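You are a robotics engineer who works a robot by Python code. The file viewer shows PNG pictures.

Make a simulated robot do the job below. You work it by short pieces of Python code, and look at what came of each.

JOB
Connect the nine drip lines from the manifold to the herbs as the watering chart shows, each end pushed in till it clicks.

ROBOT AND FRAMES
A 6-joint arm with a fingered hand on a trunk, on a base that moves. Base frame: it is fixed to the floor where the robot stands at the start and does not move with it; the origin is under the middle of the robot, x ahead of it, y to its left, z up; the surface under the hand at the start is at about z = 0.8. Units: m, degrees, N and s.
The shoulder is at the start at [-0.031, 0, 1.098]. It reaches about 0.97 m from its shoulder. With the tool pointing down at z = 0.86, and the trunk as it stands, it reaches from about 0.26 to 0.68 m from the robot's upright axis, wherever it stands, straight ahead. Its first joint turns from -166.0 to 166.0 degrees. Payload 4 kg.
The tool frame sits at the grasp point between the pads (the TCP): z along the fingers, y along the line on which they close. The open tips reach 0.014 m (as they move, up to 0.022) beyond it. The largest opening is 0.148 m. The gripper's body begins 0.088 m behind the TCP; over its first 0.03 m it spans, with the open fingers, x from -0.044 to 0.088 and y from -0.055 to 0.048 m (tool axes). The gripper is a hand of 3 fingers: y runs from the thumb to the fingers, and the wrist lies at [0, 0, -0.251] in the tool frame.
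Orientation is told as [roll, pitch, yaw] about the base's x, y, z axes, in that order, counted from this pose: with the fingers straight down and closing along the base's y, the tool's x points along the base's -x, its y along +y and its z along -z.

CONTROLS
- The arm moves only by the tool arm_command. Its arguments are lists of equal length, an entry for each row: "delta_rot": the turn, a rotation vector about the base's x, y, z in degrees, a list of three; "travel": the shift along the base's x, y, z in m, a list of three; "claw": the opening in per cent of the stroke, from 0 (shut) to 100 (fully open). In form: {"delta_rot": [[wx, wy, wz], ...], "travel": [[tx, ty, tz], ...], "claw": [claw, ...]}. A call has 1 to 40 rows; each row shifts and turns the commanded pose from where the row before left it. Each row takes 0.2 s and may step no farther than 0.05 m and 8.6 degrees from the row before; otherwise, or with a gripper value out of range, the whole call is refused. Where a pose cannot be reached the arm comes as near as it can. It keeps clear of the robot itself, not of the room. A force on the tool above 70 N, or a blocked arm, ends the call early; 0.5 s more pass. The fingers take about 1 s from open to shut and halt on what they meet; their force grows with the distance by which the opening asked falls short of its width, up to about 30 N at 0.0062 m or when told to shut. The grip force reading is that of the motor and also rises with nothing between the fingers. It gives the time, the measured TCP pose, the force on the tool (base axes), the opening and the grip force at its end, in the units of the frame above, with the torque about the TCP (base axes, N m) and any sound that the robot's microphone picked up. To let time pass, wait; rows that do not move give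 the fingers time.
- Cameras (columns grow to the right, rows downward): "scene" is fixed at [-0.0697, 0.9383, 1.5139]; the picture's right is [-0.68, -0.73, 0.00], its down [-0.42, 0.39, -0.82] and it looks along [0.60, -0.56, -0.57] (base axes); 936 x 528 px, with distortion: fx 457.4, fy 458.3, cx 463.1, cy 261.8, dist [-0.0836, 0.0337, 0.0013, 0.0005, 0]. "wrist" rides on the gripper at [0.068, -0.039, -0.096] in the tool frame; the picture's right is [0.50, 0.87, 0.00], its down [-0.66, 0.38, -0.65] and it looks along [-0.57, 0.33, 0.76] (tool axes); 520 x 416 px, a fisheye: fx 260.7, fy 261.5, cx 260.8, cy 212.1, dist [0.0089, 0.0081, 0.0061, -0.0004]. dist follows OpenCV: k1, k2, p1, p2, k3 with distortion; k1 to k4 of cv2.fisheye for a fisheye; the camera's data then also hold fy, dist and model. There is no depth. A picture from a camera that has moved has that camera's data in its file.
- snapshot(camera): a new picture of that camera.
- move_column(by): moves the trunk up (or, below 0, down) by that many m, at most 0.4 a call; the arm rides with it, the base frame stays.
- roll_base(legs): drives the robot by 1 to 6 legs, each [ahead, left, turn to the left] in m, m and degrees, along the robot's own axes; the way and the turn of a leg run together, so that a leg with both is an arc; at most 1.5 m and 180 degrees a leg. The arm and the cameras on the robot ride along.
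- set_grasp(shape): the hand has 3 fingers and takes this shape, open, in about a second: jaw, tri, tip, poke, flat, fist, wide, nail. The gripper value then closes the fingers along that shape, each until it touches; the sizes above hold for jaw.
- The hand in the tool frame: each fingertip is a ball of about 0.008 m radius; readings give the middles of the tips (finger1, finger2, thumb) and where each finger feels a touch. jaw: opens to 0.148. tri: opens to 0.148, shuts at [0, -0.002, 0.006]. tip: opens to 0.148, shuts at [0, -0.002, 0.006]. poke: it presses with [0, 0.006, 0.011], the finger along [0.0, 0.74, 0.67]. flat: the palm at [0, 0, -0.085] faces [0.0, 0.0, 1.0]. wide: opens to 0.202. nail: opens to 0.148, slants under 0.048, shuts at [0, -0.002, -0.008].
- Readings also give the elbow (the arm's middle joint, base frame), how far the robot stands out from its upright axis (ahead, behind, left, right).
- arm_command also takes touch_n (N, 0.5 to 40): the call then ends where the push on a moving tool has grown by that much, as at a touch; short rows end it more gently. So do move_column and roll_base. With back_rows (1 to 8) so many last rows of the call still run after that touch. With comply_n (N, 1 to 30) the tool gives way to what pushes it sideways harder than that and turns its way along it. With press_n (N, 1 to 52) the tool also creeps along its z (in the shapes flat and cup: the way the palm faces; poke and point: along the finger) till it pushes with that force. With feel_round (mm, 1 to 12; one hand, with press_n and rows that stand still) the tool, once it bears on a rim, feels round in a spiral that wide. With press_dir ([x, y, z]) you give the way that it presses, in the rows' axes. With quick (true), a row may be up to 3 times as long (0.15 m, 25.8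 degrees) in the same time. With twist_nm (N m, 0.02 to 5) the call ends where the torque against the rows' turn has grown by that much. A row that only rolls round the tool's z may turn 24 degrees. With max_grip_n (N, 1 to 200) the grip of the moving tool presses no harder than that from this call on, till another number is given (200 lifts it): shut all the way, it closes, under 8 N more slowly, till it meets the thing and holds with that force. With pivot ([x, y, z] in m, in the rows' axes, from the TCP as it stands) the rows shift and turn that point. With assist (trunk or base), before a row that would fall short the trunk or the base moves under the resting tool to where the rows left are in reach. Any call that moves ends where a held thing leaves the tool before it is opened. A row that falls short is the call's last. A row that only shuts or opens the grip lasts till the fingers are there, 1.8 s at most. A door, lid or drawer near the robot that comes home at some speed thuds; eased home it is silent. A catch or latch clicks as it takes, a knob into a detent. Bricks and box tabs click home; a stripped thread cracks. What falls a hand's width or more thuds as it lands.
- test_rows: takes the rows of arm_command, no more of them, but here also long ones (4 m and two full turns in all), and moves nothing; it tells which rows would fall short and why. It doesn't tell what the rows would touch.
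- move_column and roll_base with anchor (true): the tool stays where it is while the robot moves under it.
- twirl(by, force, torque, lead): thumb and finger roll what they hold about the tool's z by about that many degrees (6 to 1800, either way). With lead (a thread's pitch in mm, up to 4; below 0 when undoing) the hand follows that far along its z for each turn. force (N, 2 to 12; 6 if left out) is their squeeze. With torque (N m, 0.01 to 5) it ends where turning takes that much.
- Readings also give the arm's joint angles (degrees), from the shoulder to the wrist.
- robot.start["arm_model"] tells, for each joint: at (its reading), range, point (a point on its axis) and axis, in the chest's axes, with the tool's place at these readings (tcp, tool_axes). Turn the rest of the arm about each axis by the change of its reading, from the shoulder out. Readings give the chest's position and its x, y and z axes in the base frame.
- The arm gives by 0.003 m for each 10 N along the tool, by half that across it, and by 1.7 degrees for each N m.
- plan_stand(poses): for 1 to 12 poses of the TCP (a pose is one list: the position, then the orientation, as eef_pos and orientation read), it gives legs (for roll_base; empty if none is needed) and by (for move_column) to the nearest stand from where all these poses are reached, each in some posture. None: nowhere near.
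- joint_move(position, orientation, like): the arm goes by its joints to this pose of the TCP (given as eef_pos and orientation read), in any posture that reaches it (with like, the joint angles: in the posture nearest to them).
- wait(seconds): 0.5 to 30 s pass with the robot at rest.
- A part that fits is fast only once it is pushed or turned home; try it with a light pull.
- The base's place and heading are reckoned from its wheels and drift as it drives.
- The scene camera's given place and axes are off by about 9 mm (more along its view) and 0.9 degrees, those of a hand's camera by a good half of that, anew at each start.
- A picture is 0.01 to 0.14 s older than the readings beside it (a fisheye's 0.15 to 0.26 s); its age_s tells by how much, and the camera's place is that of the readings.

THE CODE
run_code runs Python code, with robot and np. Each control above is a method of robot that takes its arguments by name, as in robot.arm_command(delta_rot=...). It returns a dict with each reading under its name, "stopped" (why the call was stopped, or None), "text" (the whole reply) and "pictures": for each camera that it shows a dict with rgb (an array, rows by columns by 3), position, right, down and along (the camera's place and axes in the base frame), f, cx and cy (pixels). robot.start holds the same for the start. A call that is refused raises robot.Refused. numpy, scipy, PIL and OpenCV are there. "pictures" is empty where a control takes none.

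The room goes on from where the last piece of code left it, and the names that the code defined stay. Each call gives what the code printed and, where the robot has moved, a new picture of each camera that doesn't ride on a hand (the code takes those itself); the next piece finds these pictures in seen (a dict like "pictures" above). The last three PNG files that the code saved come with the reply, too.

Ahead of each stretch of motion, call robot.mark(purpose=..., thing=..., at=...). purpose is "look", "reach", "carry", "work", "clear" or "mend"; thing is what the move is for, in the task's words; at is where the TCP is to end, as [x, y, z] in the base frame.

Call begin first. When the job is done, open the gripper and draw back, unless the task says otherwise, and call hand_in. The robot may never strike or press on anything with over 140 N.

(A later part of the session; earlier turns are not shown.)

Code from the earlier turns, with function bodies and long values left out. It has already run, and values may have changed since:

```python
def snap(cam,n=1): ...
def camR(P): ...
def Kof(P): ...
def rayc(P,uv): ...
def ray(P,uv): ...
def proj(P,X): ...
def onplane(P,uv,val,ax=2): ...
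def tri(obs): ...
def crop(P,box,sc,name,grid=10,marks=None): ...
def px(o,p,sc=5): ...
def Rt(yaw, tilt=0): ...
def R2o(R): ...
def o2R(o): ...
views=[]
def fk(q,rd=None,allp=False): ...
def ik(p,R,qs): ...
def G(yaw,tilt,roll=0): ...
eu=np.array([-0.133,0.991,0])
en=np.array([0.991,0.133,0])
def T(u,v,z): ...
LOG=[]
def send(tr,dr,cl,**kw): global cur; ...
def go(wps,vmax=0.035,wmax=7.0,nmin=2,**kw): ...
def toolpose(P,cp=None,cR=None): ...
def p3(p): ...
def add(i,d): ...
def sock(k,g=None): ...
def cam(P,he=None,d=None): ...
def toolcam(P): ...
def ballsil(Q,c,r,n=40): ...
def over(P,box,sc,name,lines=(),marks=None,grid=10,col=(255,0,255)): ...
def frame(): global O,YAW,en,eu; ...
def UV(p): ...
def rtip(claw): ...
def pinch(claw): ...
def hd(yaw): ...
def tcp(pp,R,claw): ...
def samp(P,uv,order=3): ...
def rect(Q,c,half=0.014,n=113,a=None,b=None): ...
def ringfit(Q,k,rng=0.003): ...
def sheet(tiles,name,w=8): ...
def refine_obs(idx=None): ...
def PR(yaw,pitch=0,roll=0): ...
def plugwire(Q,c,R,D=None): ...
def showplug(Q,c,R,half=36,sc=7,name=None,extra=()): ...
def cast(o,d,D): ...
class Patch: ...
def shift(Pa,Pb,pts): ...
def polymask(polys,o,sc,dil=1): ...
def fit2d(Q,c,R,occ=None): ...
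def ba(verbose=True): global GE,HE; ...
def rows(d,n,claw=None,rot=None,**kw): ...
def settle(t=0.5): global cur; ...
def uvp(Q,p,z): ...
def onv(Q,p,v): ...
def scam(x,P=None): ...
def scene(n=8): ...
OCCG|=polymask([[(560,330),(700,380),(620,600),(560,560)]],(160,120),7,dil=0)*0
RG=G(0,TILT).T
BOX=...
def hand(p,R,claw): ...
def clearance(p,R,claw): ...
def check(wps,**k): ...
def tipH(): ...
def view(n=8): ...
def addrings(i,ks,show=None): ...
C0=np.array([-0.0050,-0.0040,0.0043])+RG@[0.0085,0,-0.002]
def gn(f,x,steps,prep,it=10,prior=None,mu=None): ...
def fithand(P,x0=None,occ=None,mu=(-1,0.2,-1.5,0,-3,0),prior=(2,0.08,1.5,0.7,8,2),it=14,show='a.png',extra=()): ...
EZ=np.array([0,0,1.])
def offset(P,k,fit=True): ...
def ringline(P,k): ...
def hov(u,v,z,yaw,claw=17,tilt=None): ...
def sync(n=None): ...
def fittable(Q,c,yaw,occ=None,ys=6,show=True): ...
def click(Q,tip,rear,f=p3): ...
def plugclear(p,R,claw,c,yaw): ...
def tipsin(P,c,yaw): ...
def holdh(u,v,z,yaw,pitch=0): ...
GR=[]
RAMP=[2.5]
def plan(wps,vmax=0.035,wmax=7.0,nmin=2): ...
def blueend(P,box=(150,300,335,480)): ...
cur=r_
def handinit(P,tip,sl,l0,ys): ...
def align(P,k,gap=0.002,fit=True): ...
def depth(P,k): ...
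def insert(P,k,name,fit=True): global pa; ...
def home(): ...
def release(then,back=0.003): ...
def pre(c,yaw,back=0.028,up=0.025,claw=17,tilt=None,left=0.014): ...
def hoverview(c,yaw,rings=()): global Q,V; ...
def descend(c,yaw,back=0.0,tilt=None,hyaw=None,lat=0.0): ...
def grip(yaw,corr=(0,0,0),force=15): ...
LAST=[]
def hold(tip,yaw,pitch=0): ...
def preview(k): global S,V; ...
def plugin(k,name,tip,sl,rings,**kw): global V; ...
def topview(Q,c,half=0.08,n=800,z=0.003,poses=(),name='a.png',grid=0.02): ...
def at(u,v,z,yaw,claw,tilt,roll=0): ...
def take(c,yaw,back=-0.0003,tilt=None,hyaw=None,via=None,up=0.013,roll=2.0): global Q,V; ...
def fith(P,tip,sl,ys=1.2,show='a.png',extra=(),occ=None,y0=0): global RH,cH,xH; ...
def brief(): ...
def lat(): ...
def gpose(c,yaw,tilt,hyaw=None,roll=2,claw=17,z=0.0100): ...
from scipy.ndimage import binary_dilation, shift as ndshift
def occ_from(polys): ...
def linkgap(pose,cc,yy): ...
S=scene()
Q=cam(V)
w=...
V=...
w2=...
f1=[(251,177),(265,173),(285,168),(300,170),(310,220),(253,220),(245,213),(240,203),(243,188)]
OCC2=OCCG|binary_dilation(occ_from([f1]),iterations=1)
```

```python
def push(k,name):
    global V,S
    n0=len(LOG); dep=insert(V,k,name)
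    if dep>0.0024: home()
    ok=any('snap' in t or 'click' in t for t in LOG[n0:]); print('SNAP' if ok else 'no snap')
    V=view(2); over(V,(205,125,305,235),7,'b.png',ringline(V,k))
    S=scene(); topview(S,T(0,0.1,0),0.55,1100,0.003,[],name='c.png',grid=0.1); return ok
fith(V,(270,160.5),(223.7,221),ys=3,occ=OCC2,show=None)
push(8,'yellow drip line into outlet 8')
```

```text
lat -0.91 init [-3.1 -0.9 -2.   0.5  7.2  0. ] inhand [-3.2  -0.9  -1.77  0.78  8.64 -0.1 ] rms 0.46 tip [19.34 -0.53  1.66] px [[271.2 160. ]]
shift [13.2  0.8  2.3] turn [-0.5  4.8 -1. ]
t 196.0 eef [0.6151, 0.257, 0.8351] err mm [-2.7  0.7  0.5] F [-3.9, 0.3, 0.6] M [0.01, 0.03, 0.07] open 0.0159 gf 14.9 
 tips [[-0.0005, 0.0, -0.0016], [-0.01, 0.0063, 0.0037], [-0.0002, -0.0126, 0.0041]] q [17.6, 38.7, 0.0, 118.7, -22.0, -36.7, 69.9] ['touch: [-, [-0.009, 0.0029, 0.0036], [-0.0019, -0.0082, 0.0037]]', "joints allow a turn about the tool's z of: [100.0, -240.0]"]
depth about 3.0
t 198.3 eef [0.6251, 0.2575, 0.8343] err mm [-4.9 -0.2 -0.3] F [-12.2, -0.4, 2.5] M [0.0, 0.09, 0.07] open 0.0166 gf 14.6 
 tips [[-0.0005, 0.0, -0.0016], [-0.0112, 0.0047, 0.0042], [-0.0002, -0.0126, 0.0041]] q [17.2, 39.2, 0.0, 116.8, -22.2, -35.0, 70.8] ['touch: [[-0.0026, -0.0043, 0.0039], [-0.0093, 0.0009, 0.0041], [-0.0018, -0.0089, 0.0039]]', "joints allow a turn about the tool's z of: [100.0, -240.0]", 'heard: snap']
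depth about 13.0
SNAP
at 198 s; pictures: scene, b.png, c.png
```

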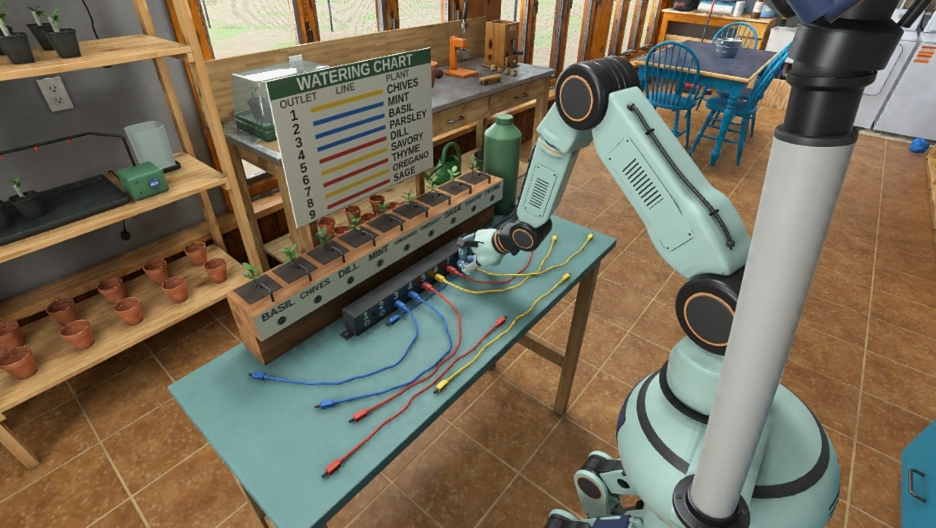

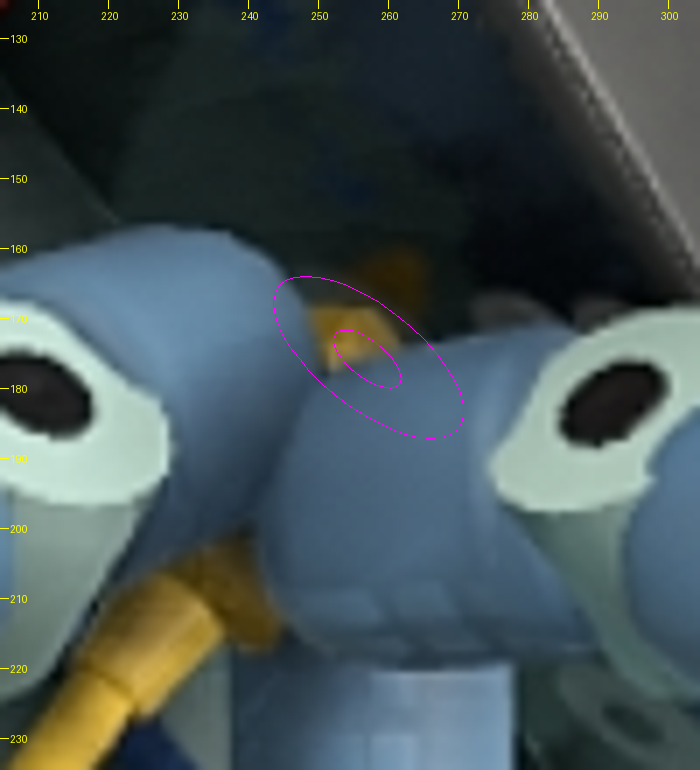

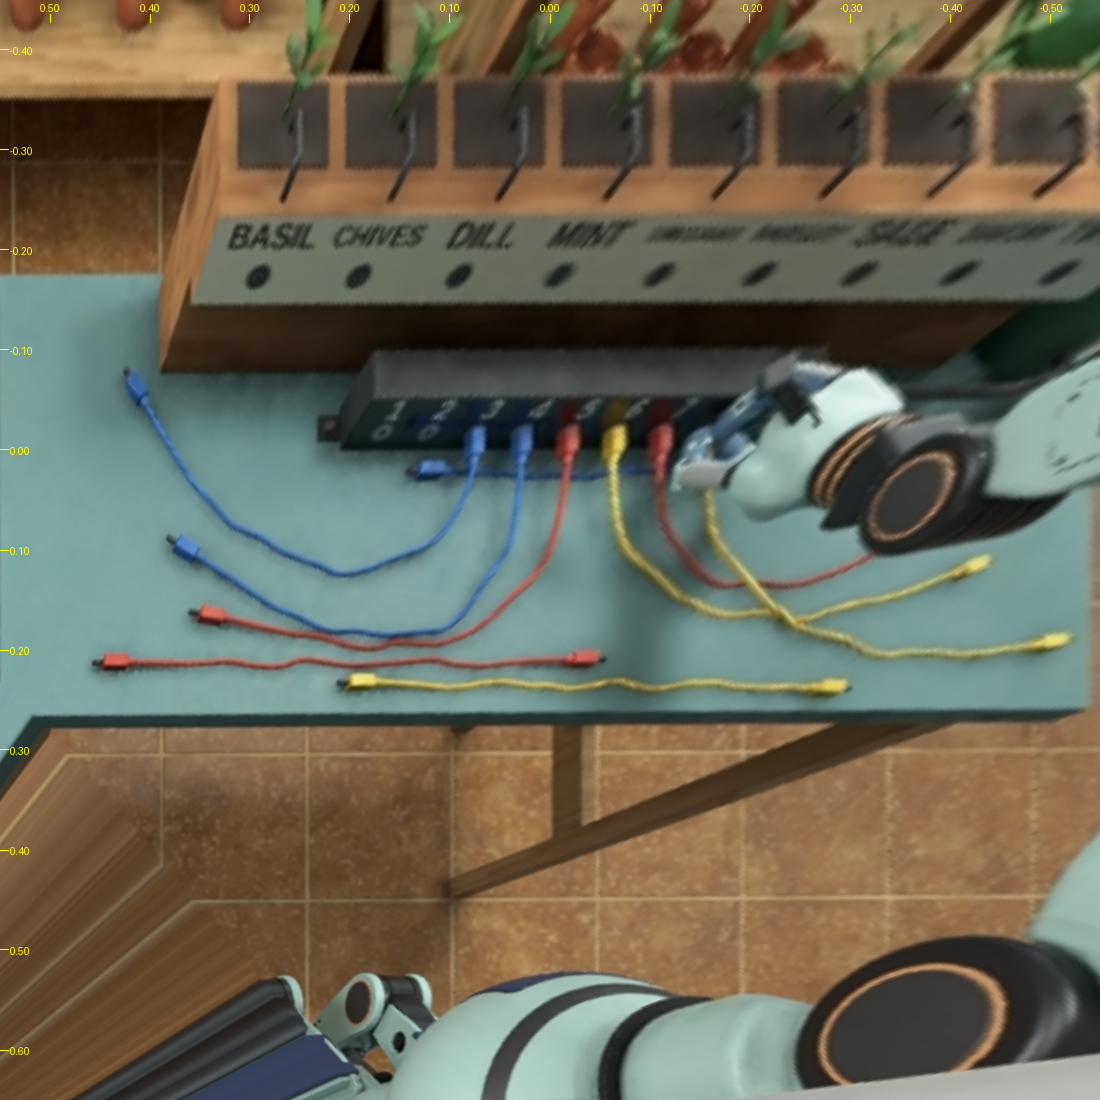

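```python
c=T(-0.491,0.198,0.0057); yaw=-75
pp=pre(c,yaw,tilt=52)
robot.mark(purpose='reach',thing='free end of the yellow line from outlet 8',at=pp[0].tolist())
if release([hov(-0.17,0.075,0.07,-6,tilt=54),hov(-0.33,0.145,0.075,-48,tilt=52),pp]):
    c,yaw=hoverview(c,yaw)
```

```text
rows 13 ok True min [ 18.  30.   0. 109. -20. -46.  38.] max [ 33.  43.   0. 132.  67. -37.  68.] step 8.0 {'manifold': 7}
t 202.2 eef [0.4862, -0.0813, 0.8452] err mm [-1.2 -0.3 -0.1] F [-0.6, -0.1, 0.7] M [0.01, -0.02, 0.0] open 0.0247 gf 0.1 
 tips [[0.0172, 0.0099, 0.0065], [-0.0178, 0.0109, 0.006], [0.0006, -0.0194, 0.0062]] q [32.8, 42.7, 0.0, 109.1, 67.4, -37.2, 37.7] ["joints allow a turn about the tool's z of: [130.0, -210.0]"]
t 202.7 eef [0.488, -0.082, 0.8457] err mm [ 0.6 -1.   0.4] F [0.9, -0.4, 0.4] M [-0.01, 0.02, -0.01] open 0.0247 gf 0.1 
 tips [[0.0172, 0.0099, 0.0065], [-0.0178, 0.0109, 0.006], [0.0006, -0.0194, 0.0062]] q [32.7, 42.7, 0.0, 109.1, 67.4, -37.4, 37.7] ['mean force: [-0.03, -0.06, 0.08]']
plug uv [-0.4952  0.1968  0.0057] yaw -76.0 dx [ 1.62 -4.04 -0.99] rms 0.79
at 203 s; pictures: scene, a.png, b.png
```

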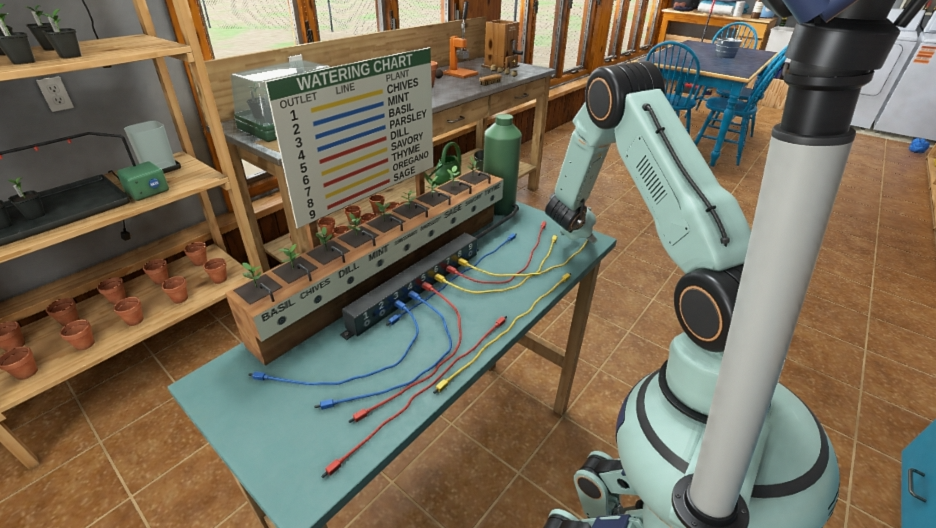

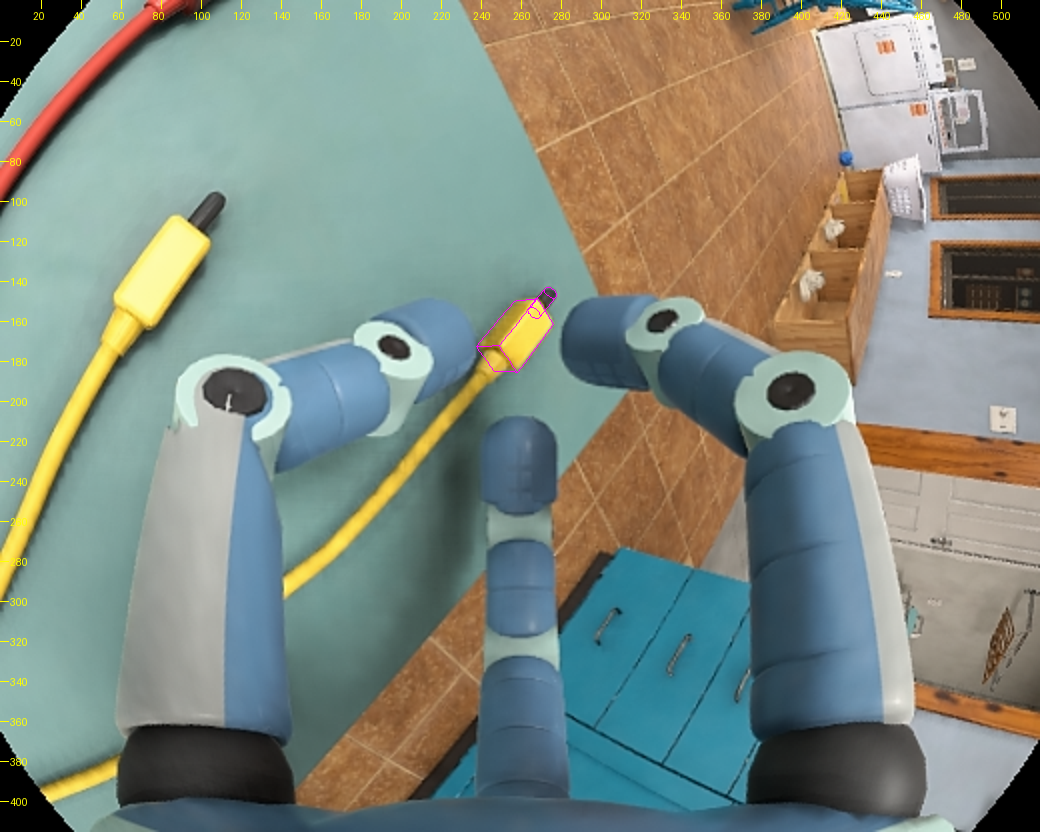

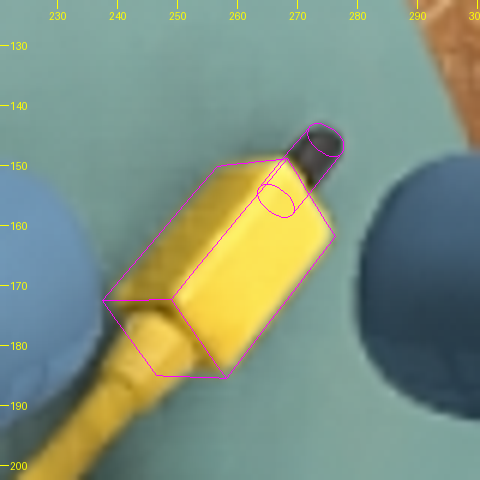

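```python
c5,y5=click(Q,(218,198),(110,350),lambda p:px((0,0),p,2)); c5,y5,t=fittable(Q,c5,y5,ys=2)
ok=take(c,yaw,tilt=52); print(ok,LAST)
```

```text
plug uv [-0.4153  0.1223  0.0057] yaw -64.5 dx [ 0.03 -0.09 -0.35] rms 0.73
rows 6 ok True min [ 33.  43.   0. 106.  60. -37.  38.] max [ 37.  47.   0. 109.  67. -35.  44.] step 2.0 {'table': 8}
t 204.8 eef [0.4837, -0.1176, 0.8216] err mm [ 1.2 -1.5  0.1] F [-0.2, 0.0, -0.3] M [0.01, 0.01, 0.02] open 0.0247 gf 0.1 
 tips [[0.0172, 0.0099, 0.0065], [-0.0178, 0.0109, 0.006], [0.0006, -0.0194, 0.0062]] q [36.9, 47.2, 0.0, 105.5, 60.1, -35.6, 44.0] ['mean force: [0.11, -0.5, 0.7]']
plug uv [-0.4955  0.1974  0.0057] yaw -75.2 dx [-0.5  -0.4   0.76] rms 0.91
tips in plug frame [[13.7, 0.6, 27.9], [-5.1, -16.7, 4.0], [-4.1, 18.7, 5.8]] mid [-4.6  1.   4.9]
t 206.3 eef [0.4809, -0.1164, 0.8191] err mm [-0.3 -1.6  1. ] F [0.4, 0.2, 0.8] M [0.01, 0.01, -0.02] open 0.0161 gf 12.0 
 tips [[0.0025, 0.0022, 0.0001], [-0.0102, 0.0078, 0.0043], [-0.0007, -0.0132, 0.0043]] q [36.7, 47.4, 0.0, 105.9, 59.5, -36.0, 44.9] ['mean force: [-0.21, 0.15, 0.23]', 'touch: [[-0.0034, 0.004, 0.006], [-0.007, 0.0029, 0.0041], [-0.0014, -0.0075, 0.0036]]', "joints allow a turn about the tool's z of: [120.0, -210.0]"]
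tips in grip frame [[-7.0, -1.6, 12.4], [-7.8, -12.8, 3.2], [-9.0, 10.1, 1.3]] side tips height difference 1.9
True [array([ 0.4836, -0.1211,  0.8057]), np.float64(-75.22674834794849), array([-1.5889, -0.9651, -1.5   ])]
at 206 s; pictures: scene, c.png, b.png
```

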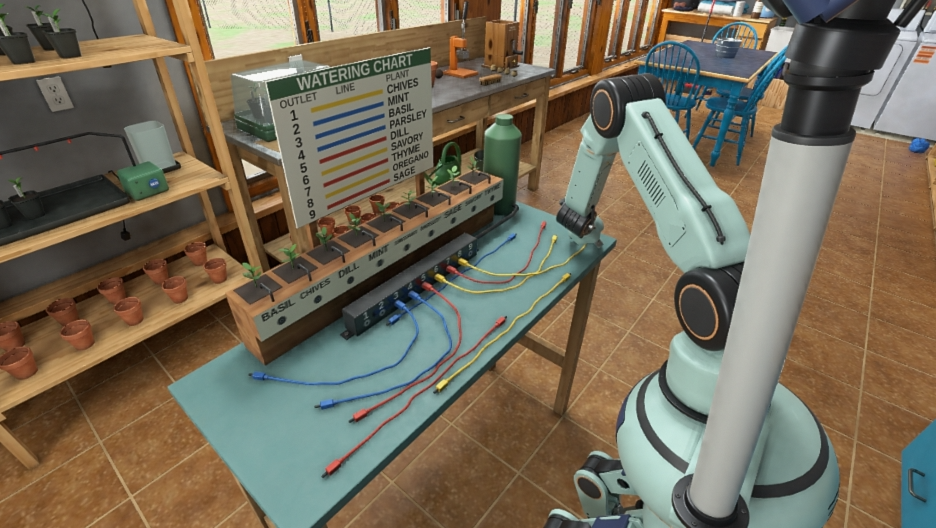

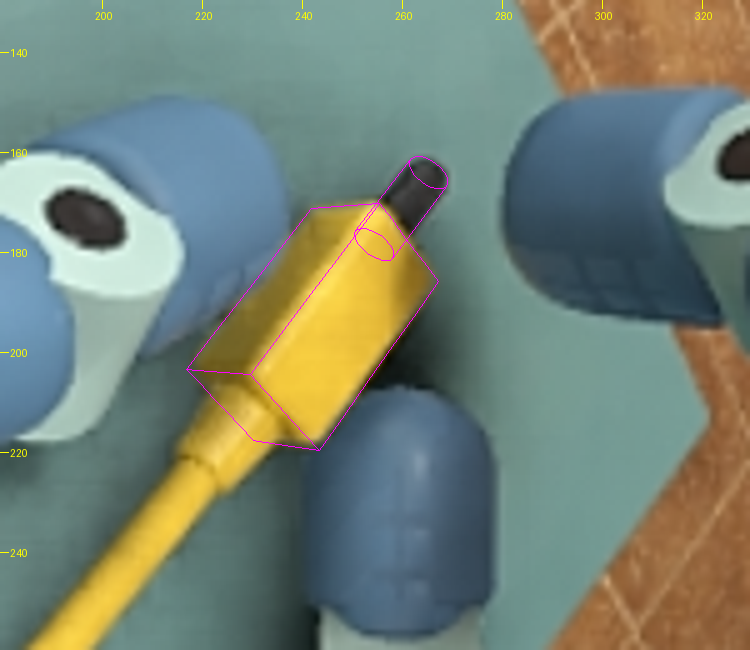

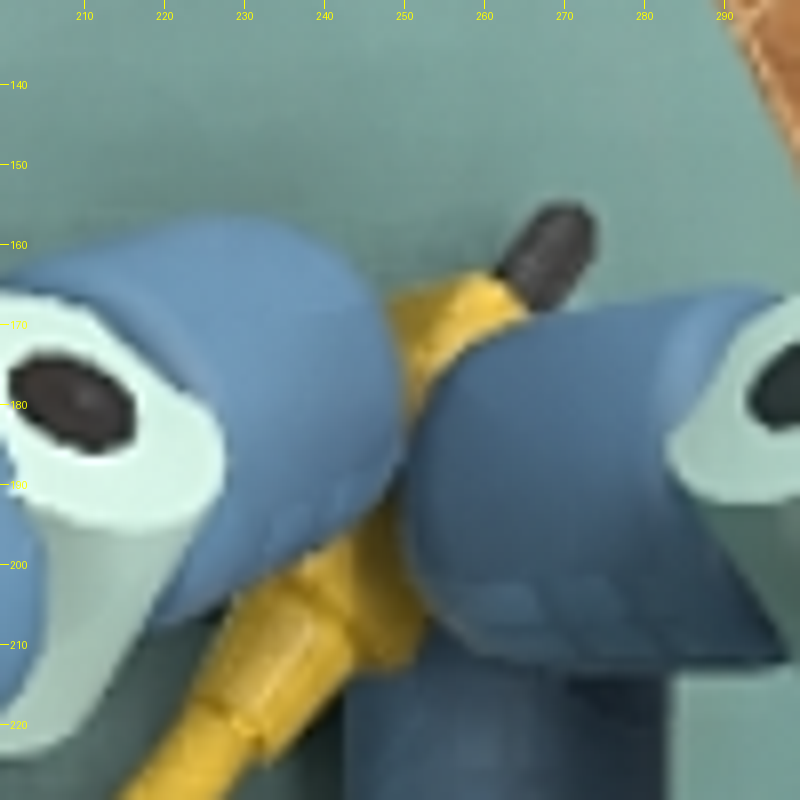

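```python
fith(V,(269.5,158.5),(228.5,220.5),ys=3)
sync(); print(BOX)
k='OREGANO'
w=[holdh(-0.48,0.193,0.04,-74,0),holdh(-0.41,0.165,0.15,-62,10),holdh(-0.27,0.12,0.27,-38,20),holdh(-0.11,0.085,0.30,-10,20),holdh(-0.01,0.04,0.22,5,10),holdh(0.0,0.0,0.135,6.5,0),hold(sock(k)-0.014*en,YAW)]
RAMP[0]=3.5
check(w); check(w+[hold(sock(k)+0.013*en,YAW)])
```

```text
lat -1.17 init [-2.1 -1.2 -1.1  2.   3.1  0. ] inhand [-1.85 -1.16 -1.09  1.72  4.08 -5.97] rms 0.61 tip [20.89 -0.28  0.53] px [[270.7 158. ]]
{'manifold': ((-0.206, 0.206), (-0.04, 0), (0, 0.056)), 'planter': ((-0.39, 0.39), (-0.13, -0.052), (0.086, 0.151)), 'pbase': ((-0.39, 0.39), (-0.15, -0.08), (0, 0.09)), 'plants': ((-0.37, 0.37), (-0.15, -0.062), (0.15, 0.22)), 'chart': ((-0.25, 0.25), (-0.2, -0.16), (0.15, 0.55)), 'bottle': ((-0.51, -0.42), (-0.15, -0.06), (0, 0.27)), 'hose': ((-0.48, -0.2), (-0.05, -0.02), (0.014, 0.028))}
rows 24 ok True min [ -1.   2.   0. 106.   2. -59.  45.] max [ 37.  47.   0. 145.  59. -32.  59.] step 5.0 {'planter': 22, 'table': 7}
rows 24 ok False min [ -1.   2.   0. 106.   2. -59.  45.] max [ 37.  47.   0. 145.  59. -29.  59.] step 6.0 {'planter': -5, 'plants': 14, 'table': 7}
at 206 s; pictures: a.png
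```

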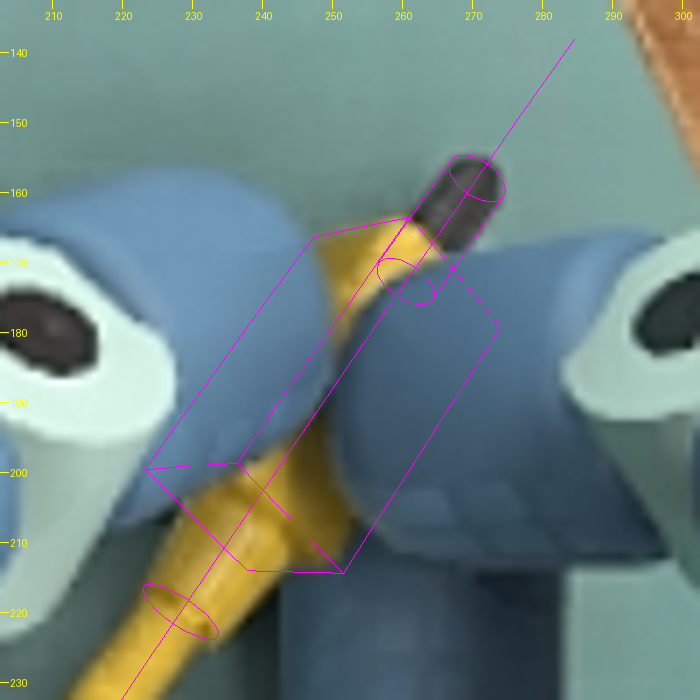

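```python
Qt=toolcam(V)
def raydir(Q,p):
    import cv2
    K=np.array([[Q['f'],0,Q['cx']],[0,Q.get('fy',Q['f']),Q['cy']],[0,0,1]]); 
    x=cv2.fisheye.undistortPoints(np.array([[p]],float),K,np.array(Q['dist'],float))[0,0]
    d=Q['right']*x[0]+Q['down']*x[1]+Q['along']; return d/np.linalg.norm(d)
def fing(p,ang,side):
    e=np.array([np.cos(np.radians(ang)),np.sin(np.radians(ang)),0]); n=np.array([-e[1],e[0],0]); o=Qt['position']; n=n*np.sign(n@o); d=raydir(Qt,p)
    X=o+d*(side-o@n)/(d@n); return np.round([X@e*1e3,X[2]*1e3],1)
for s in (0.008,0.01):
    print('thumb closed',fing((209,180),270,s),fing((130,198),270,s+.002),'open',fing((197,173),270,s),fing((115,195),270,s+.002))
    print('f1 closed',fing((300,178),30,s),fing((367,203),30,s+.002),'more closed',fing((293,182),30,s),fing((364,205),30,s+.002),'open',fing((331,160),30,s),fing((397,195),30,s+.002))
print(C0,RG,tipH())
```

```text
thumb closed [ 25.8 -13.4] [ 47.4 -39.9] open [ 31.  -12.4] [ 51.7 -41.2]
f1 closed [ 23.3 -10.9] [ 41.6 -39.8] more closed [ 20.2 -11.4] [ 40.6 -40. ] open [37.  -8.6] [ 50.4 -41.7]
thumb closed [ 26.1 -16.3] [ 47.  -41.9] open [ 31.1 -15.3] [ 51.1 -43.1]
f1 closed [ 23.8 -13.9] [ 41.5 -41.8] more closed [ 20.8 -14.4] [ 40.5 -42.1] open [ 37.  -11.7] [ 49.9 -43.7]
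[-0.0026 -0.0026  0.0126] [[ 0.4589  0.5     0.7344]
 [ 0.265  -0.866   0.424 ]
 [ 0.848   0.     -0.5299]] [0.0073 0.0034 0.03  ]
at 206 s; pictures: none, as the robot has not moved
```

```python
w=[holdh(-0.48,0.193,0.04,-74,0),holdh(-0.41,0.16,0.15,-62,10),holdh(-0.27,0.11,0.27,-38,18),holdh(-0.11,0.07,0.30,-10,16),holdh(-0.01,0.03,0.22,5,8),holdh(0.0,-0.003,0.135,6.5,-2),hold(sock(k)-0.014*en,YAW)]
if check(w):
    robot.mark(purpose='carry',thing='yellow line from outlet 8 to the oregano',at=w[-1][0].tolist())
    go(w); RAMP[0]=2.5; GR.append((cur['fingertips'],cur['touch'])); preview(k); GR.append((cur['fingertips'],cur['touch']))
```

```text
rows 24 ok True min [ -1.   1.   0. 106.   2. -55.  45.] max [ 37.  47.   0. 141.  59. -32.  59.] step 5.0 {'planter': 22, 'table': 7}
t 211.6 eef [0.6338, 0.396, 0.9177] err mm [ 1.1  1.3 -1.8] F [0.3, -0.2, 0.0] M [0.0, 0.03, 0.02] open 0.0144 gf 15.1 
 tips [[0.0006, -0.0005, -0.0008], [-0.01, 0.0057, 0.0046], [0.0005, -0.0146, 0.0044]] q [-1.0, 28.6, 0.0, 120.1, 6.5, -31.3, 57.1] ['touch: [[-0.0035, 0.0022, 0.0064], [-0.0091, 0.0018, 0.0042], [-0.0018, -0.0094, 0.005]]', "joints allow a turn about the tool's z of: [110.0, -230.0]"]
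t 212.1 eef [0.6338, 0.396, 0.9181] err mm [ 1.1  1.3 -1.4] F [0.5, -0.3, 1.1] M [0.01, -0.04, 0.0] open 0.0145 gf 14.7 
 tips [[-0.0005, 0.001, -0.0019], [-0.01, 0.0057, 0.0046], [0.0005, -0.0146, 0.0044]] q [-1.0, 28.6, 0.0, 120.1, 6.5, -31.3, 57.1] ['mean force: [-0.06, -0.27, 0.3]', 'touch: [[-0.0047, 0.0006, 0.0056], [-0.008, 0.0015, 0.0042], [-0.0022, -0.009, 0.0047]]']
at 212 s; pictures: scene, b.png, a.png
```

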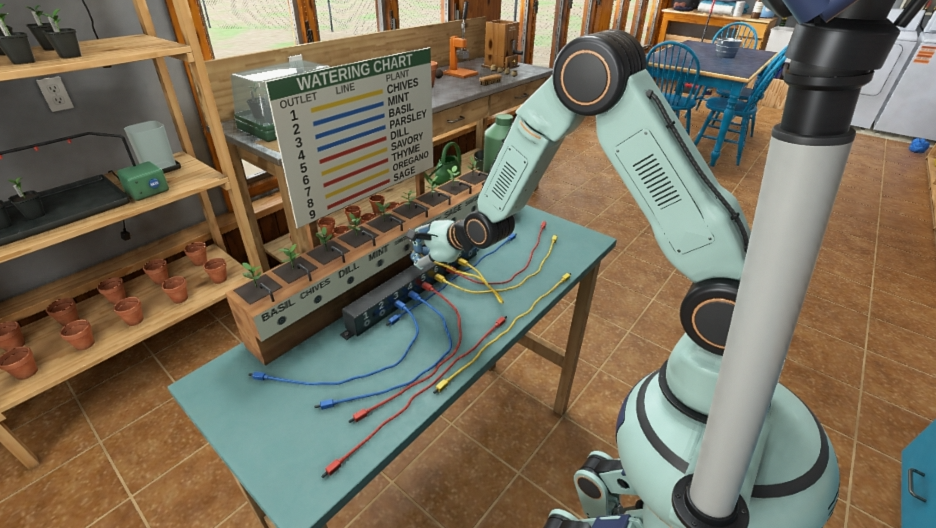

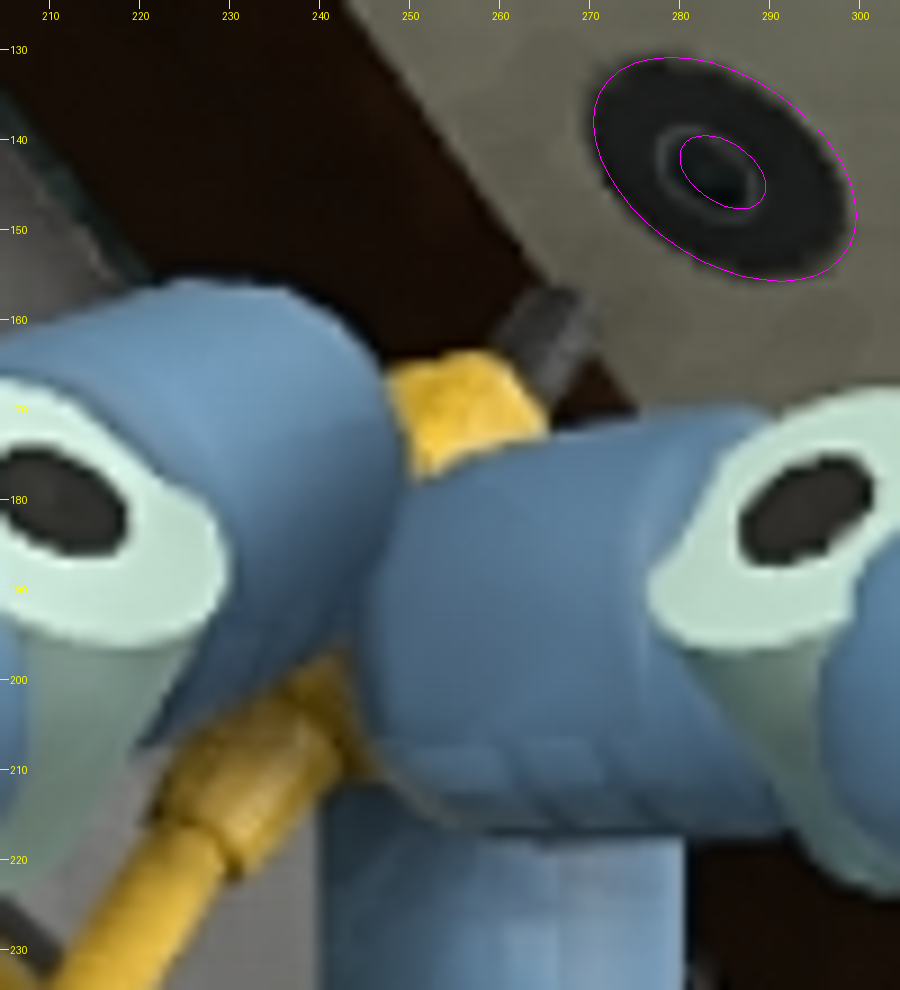

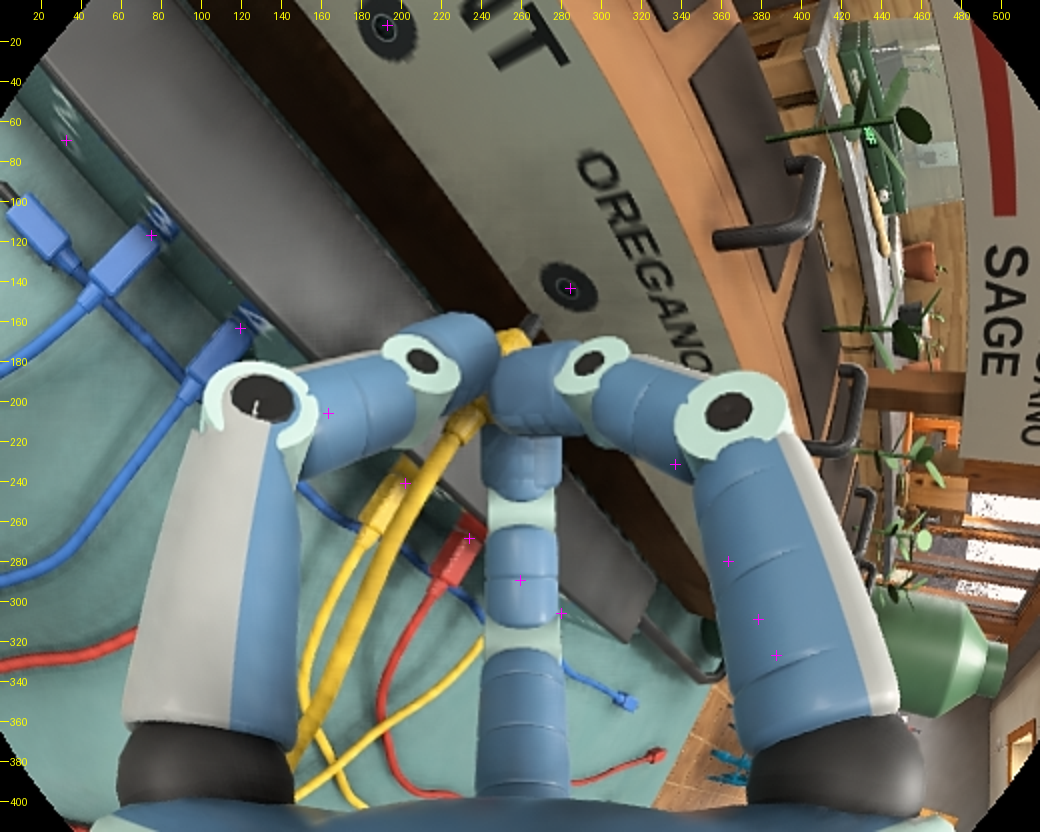

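```python
f1=[(251,178),(265,172.5),(285,168),(300,170),(310,220),(255,218),(247,212),(242,200),(244,188)]
OCC2=OCCG|binary_dilation(occ_from([f1]),iterations=1)
addrings(len(views)-1,['OREGANO','MINT']); ba(False)
for ys in (1.2,6):
    fith(V,(266,160.5),(226.7,218),ys=ys,occ=OCC2,extra=ringline(V,k),show='a.png' if ys==6 else None); offset(V,k)
```

```text
OREGANO [ 0.07 -0.74]; MINT [-0.07 -0.7 ]; 
lat -0.04 init [-2.2 -0.  -2.2 -1.5 -1.7  0. ] inhand [-2.39 -0.03 -1.69 -0.29  0.89 -2.29] rms 0.52 tip [20.41 -0.18 -1.34] px [[267.6 158.8]]
socket OREGANO - tip (in,left,up) mm [13.84 -1.27  2.69] ring res [-0.    0.02 -0.02] plug yaw -2.1 pitch -3.5
lat -0.04 init [-2.2 -0.  -2.2 -1.9 -1.9  0. ] inhand [-2.01 -0.04 -2.16 -1.41  0.08 -1.74] rms 0.5 tip [20.78 -0.76 -2.12] px [[267.3 159.3]]
socket OREGANO - tip (in,left,up) mm [13.54 -0.69  3.51] ring res [-0.    0.02 -0.02] plug yaw -3.2 pitch -4.3
at 212 s; pictures: a.png
```

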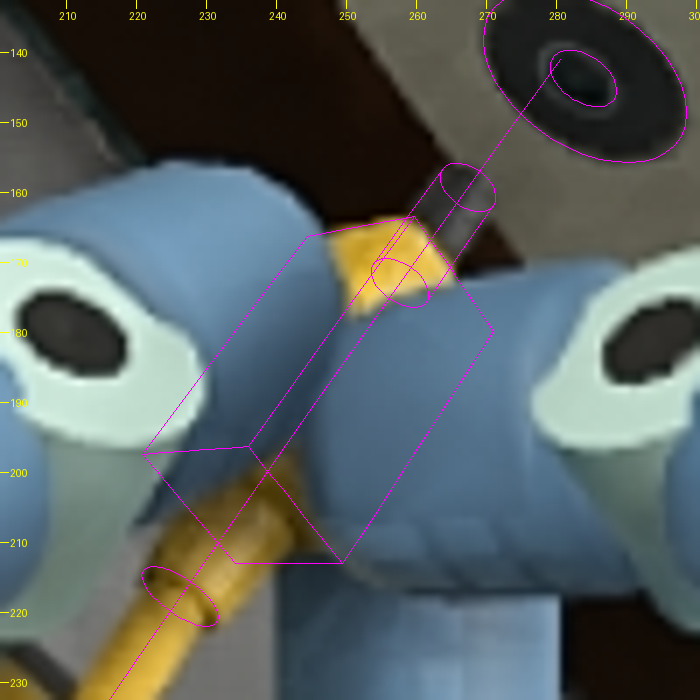

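```python
fith(V,(266,160.5),(226.7,218),ys=2.5,occ=OCC2,show=None)
push(k,'yellow line from outlet 8 into the oregano socket')
```

```text
lat -0.04 init [-2.2 -0.  -2.2 -1.8 -1.9  0. ] inhand [-2.19 -0.04 -1.93 -0.88  0.51 -2.04] rms 0.51 tip [20.6  -0.48 -1.73] px [[267.5 159.1]]
shift [10.1 -1.2  1.2] turn [ 0.4 -3.8  2.7]
t 214.7 eef [0.6457, 0.3927, 0.9202] err mm [0. 0. 0.] F [-2.3, -0.8, 0.6] M [-0.04, 0.0, 0.03] open 0.0144 gf 15.1 
 tips [[-0.0005, 0.001, -0.0019], [-0.01, 0.0057, 0.0046], [-0.0008, -0.0131, 0.0043]] q [0.6, 30.4, 0.0, 119.3, 0.0, -36.0, 60.2] ['touch: [-, [-0.0081, 0.0023, 0.0048], [-0.0025, -0.0087, 0.0044]]', "joints allow a turn about the tool's z of: [110.0, -230.0]", "stopped in row 10: the force on the tool changed by as much as was asked; the commanded pose now lies on the row's line, as far along as the tool got"]
depth about -1.0
no snap
at 215 s; pictures: scene, b.png, c.png
```

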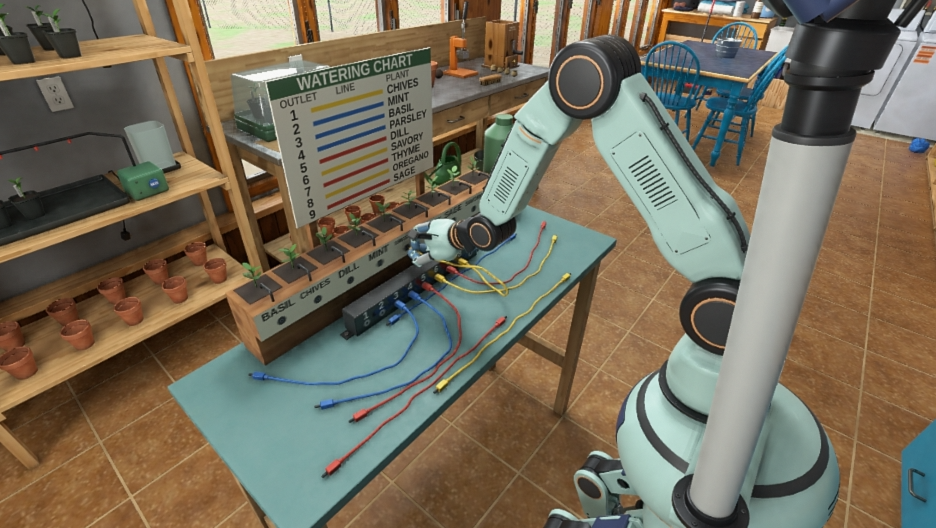

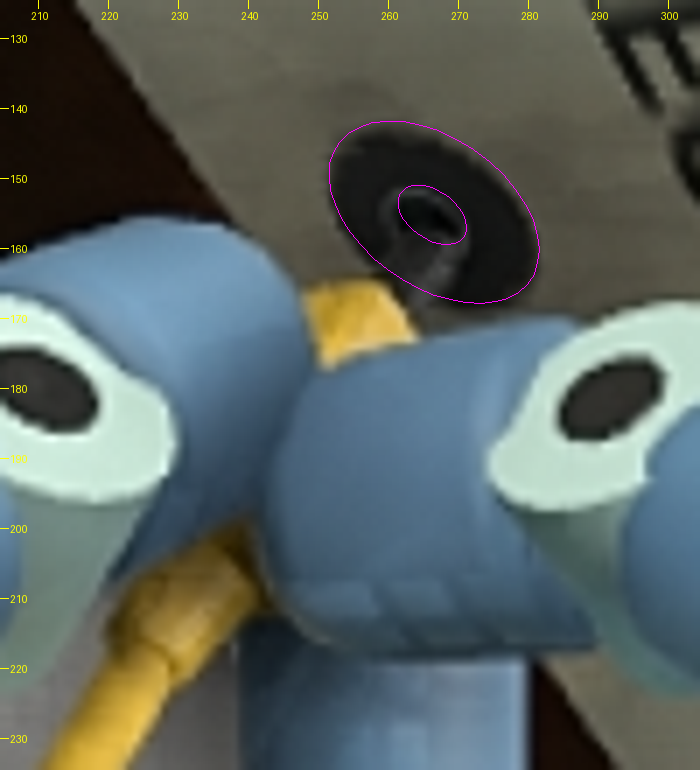

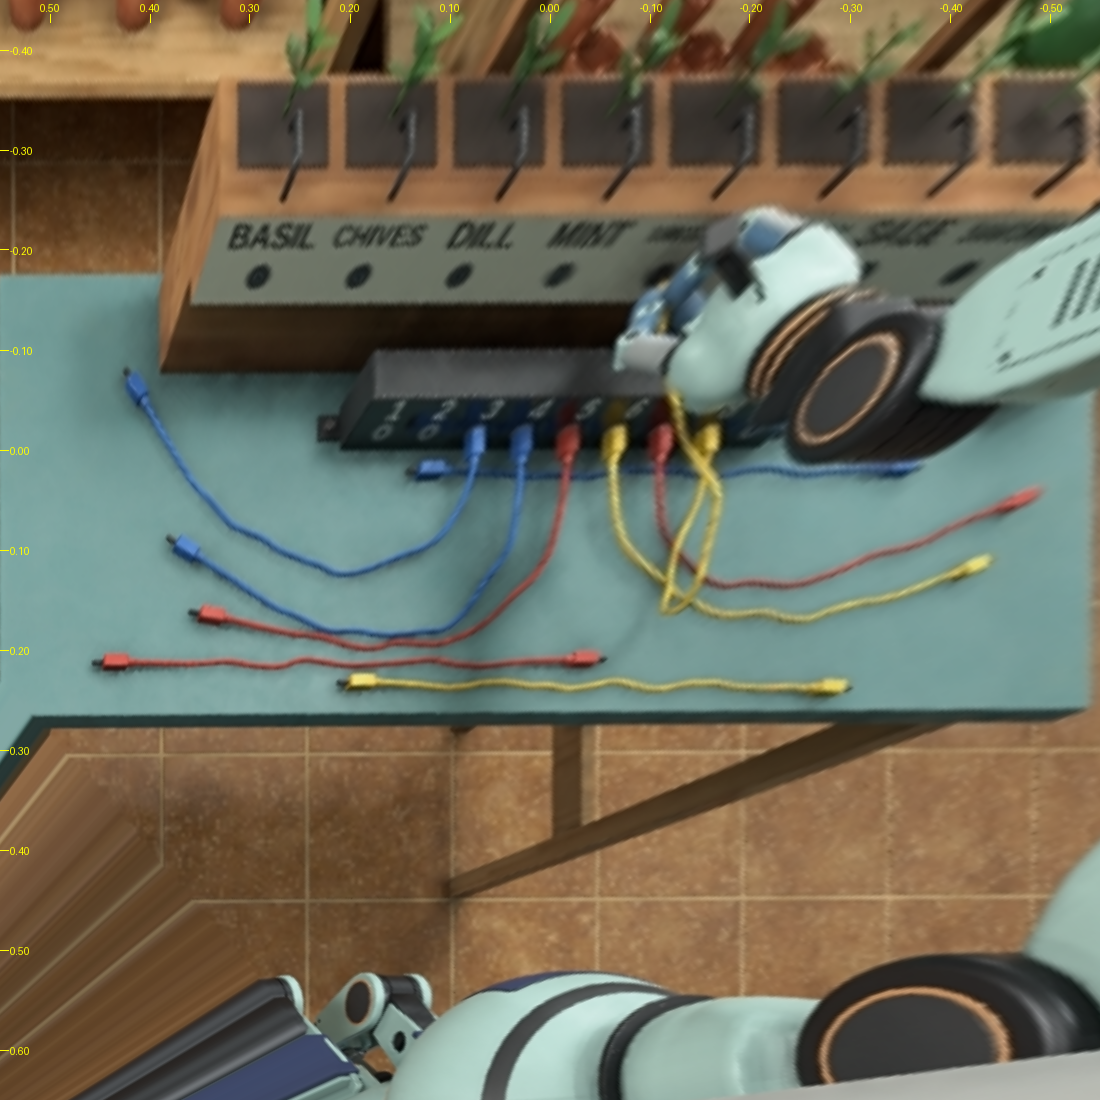

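```python
V=view(); crop(V,(215,135,295,235),9,'b.png',10)
f1=[(250,177),(265,173),(285,169),(300,170),(310,220),(253,219),(245,213),(239,200),(242,188)]
OCC2=OCCG|binary_dilation(occ_from([f1]),iterations=1)
GR.append((cur['fingertips'],cur['touch']))
addrings(len(views)-1,['MINT']); 
for ys in (1.2,6):
    fith(V,(264.5,161.5),(225,218),ys=ys,occ=OCC2,extra=ringline(V,k),show='a.png' if ys==6 else None); offset(V,k); offset(V,k,False)
```

```text
MINT [-0.37 -0.71]; 
lat -0.24 init [-2.2 -0.2 -3.6 -2.  -1.8  0. ] inhand [-2.57 -0.25 -2.63 -0.5   1.3  -0.33] rms 0.5 tip [20.23 -0.5  -2.11] px [[266.7 159.6]]
socket OREGANO - tip (in,left,up) mm [ 1.59  0.95 -0.69] ring res [ 0.1  -0.88 -0.6 ] plug yaw 0.2 pitch 0.7
socket OREGANO - tip (in,left,up) mm [ 1.59  1.83 -0.09] ring res [0. 0. 0.] plug yaw 0.2 pitch 0.7
lat -0.24 init [-2.3 -0.2 -3.6 -2.5 -2.1  0. ] inhand [-2.2  -0.24 -3.03 -2.1  -0.13 -0.3 ] rms 0.4 tip [20.59 -1.31 -3.09] px [[266.4 160.5]]
socket OREGANO - tip (in,left,up) mm [1.23 1.75 0.29] ring res [ 0.1  -0.88 -0.6 ] plug yaw -1.4 pitch -0.8
socket OREGANO - tip (in,left,up) mm [1.23 2.64 0.89] ring res [0. 0. 0.] plug yaw -1.4 pitch -0.8
at 215 s; pictures: b.png, a.png
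```

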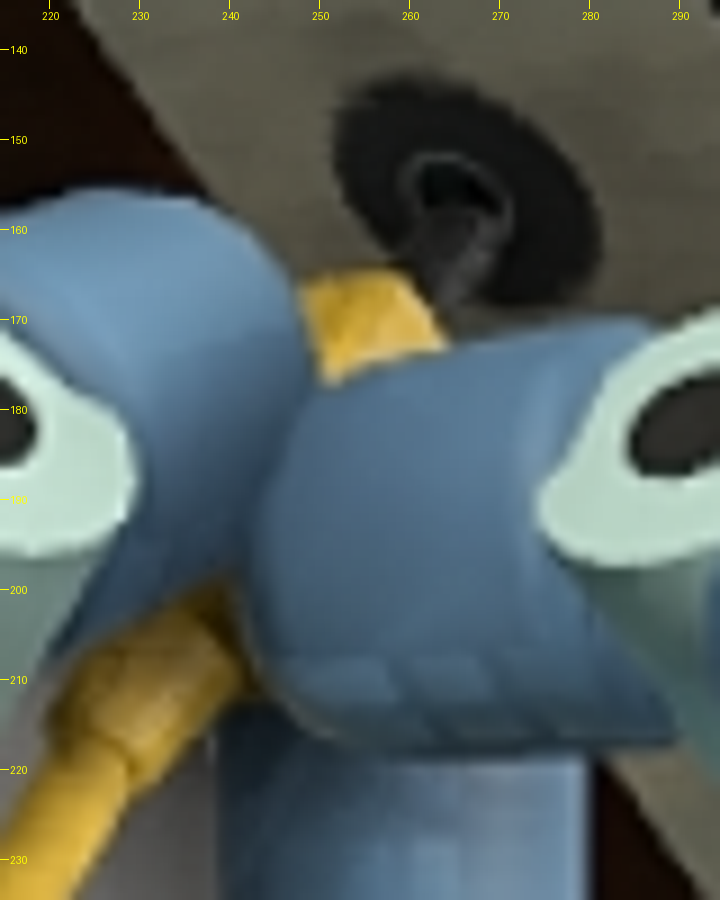

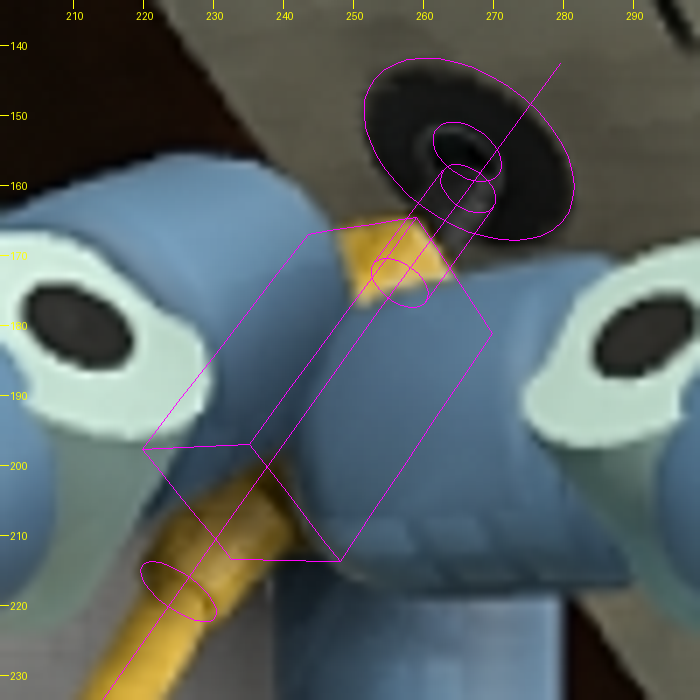

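```python
Q=cam(V); X=ringfit(Q,k)[2]; d=raydir(Q,(266.4,160.5)); P=Q['position']+d*((X-Q['position'])@en)/(d@en); o=X-P; print((np.array([o@en,o@eu,o[2]])*1e3).round(2))
robot.mark(purpose='mend',thing='yellow line from outlet 8 into the oregano socket',at=(np.array(cur['eef_pos'])+o).tolist())
dd=o*0.9
send([-en*0.0018,dd*0.6-en*0.0003,dd*0.4],np.zeros((3,3)),[0,0,0]); brief(); settle(); V=view(); GR.append((cur['fingertips'],cur['touch']))
fith(V,(264.5,161.5),(225,218),ys=6,occ=OCC2,extra=ringline(V,k)); offset(V,k); crop(V,(215,135,295,235),9,'b.png',10)
```

```text
[0.   2.62 1.59]
t 215.8 eef [0.6466, 0.3961, 0.9212] err mm [ 3.3  1.3 -0.4] F [-0.3, -0.7, 0.7] M [0.01, 0.0, 0.05] open 0.0157 gf 15.1 
 tips [[0.0, 0.0003, -0.002], [-0.01, 0.0057, 0.0046], [0.0001, -0.0134, 0.0047]] q [0.3, 30.3, 0.0, 119.4, 0.5, -36.0, 59.9] ['touch: [[-0.0035, -0.0006, 0.0051], [-0.0081, 0.0025, 0.0037], [-0.0022, -0.009, 0.0037]]', "joints allow a turn about the tool's z of: [110.0, -230.0]"]
t 216.3 eef [0.6466, 0.3962, 0.9211] err mm [ 3.3  1.4 -0.5] F [-1.0, 0.4, 0.1] M [0.0, 0.02, -0.01] open 0.0157 gf 14.4 
 tips [[-0.0002, 0.0001, -0.0003], [-0.01, 0.0057, 0.0046], [0.0001, -0.0134, 0.0047]] q [0.3, 30.3, 0.0, 119.4, 0.5, -36.0, 59.9] ['mean force: [-0.56, 0.08, 0.01]', 'touch: [-, [-0.0087, 0.0022, 0.0041], [-0.0022, -0.0099, 0.0044]]']
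lat -0.35 init [-2.2 -0.4 -3.7 -2.4 -2.   0. ] inhand [-2.   -0.35 -3.02 -1.37  0.96 -0.01] rms 0.47 tip [20.79 -1.05 -2.64] px [[266.9 159.8]]
socket OREGANO - tip (in,left,up) mm [0.2  0.41 0.13] ring res [-0.09  0.81  0.08] plug yaw -0.6 pitch 0.4
at 216 s; pictures: scene, a.png, b.png
```

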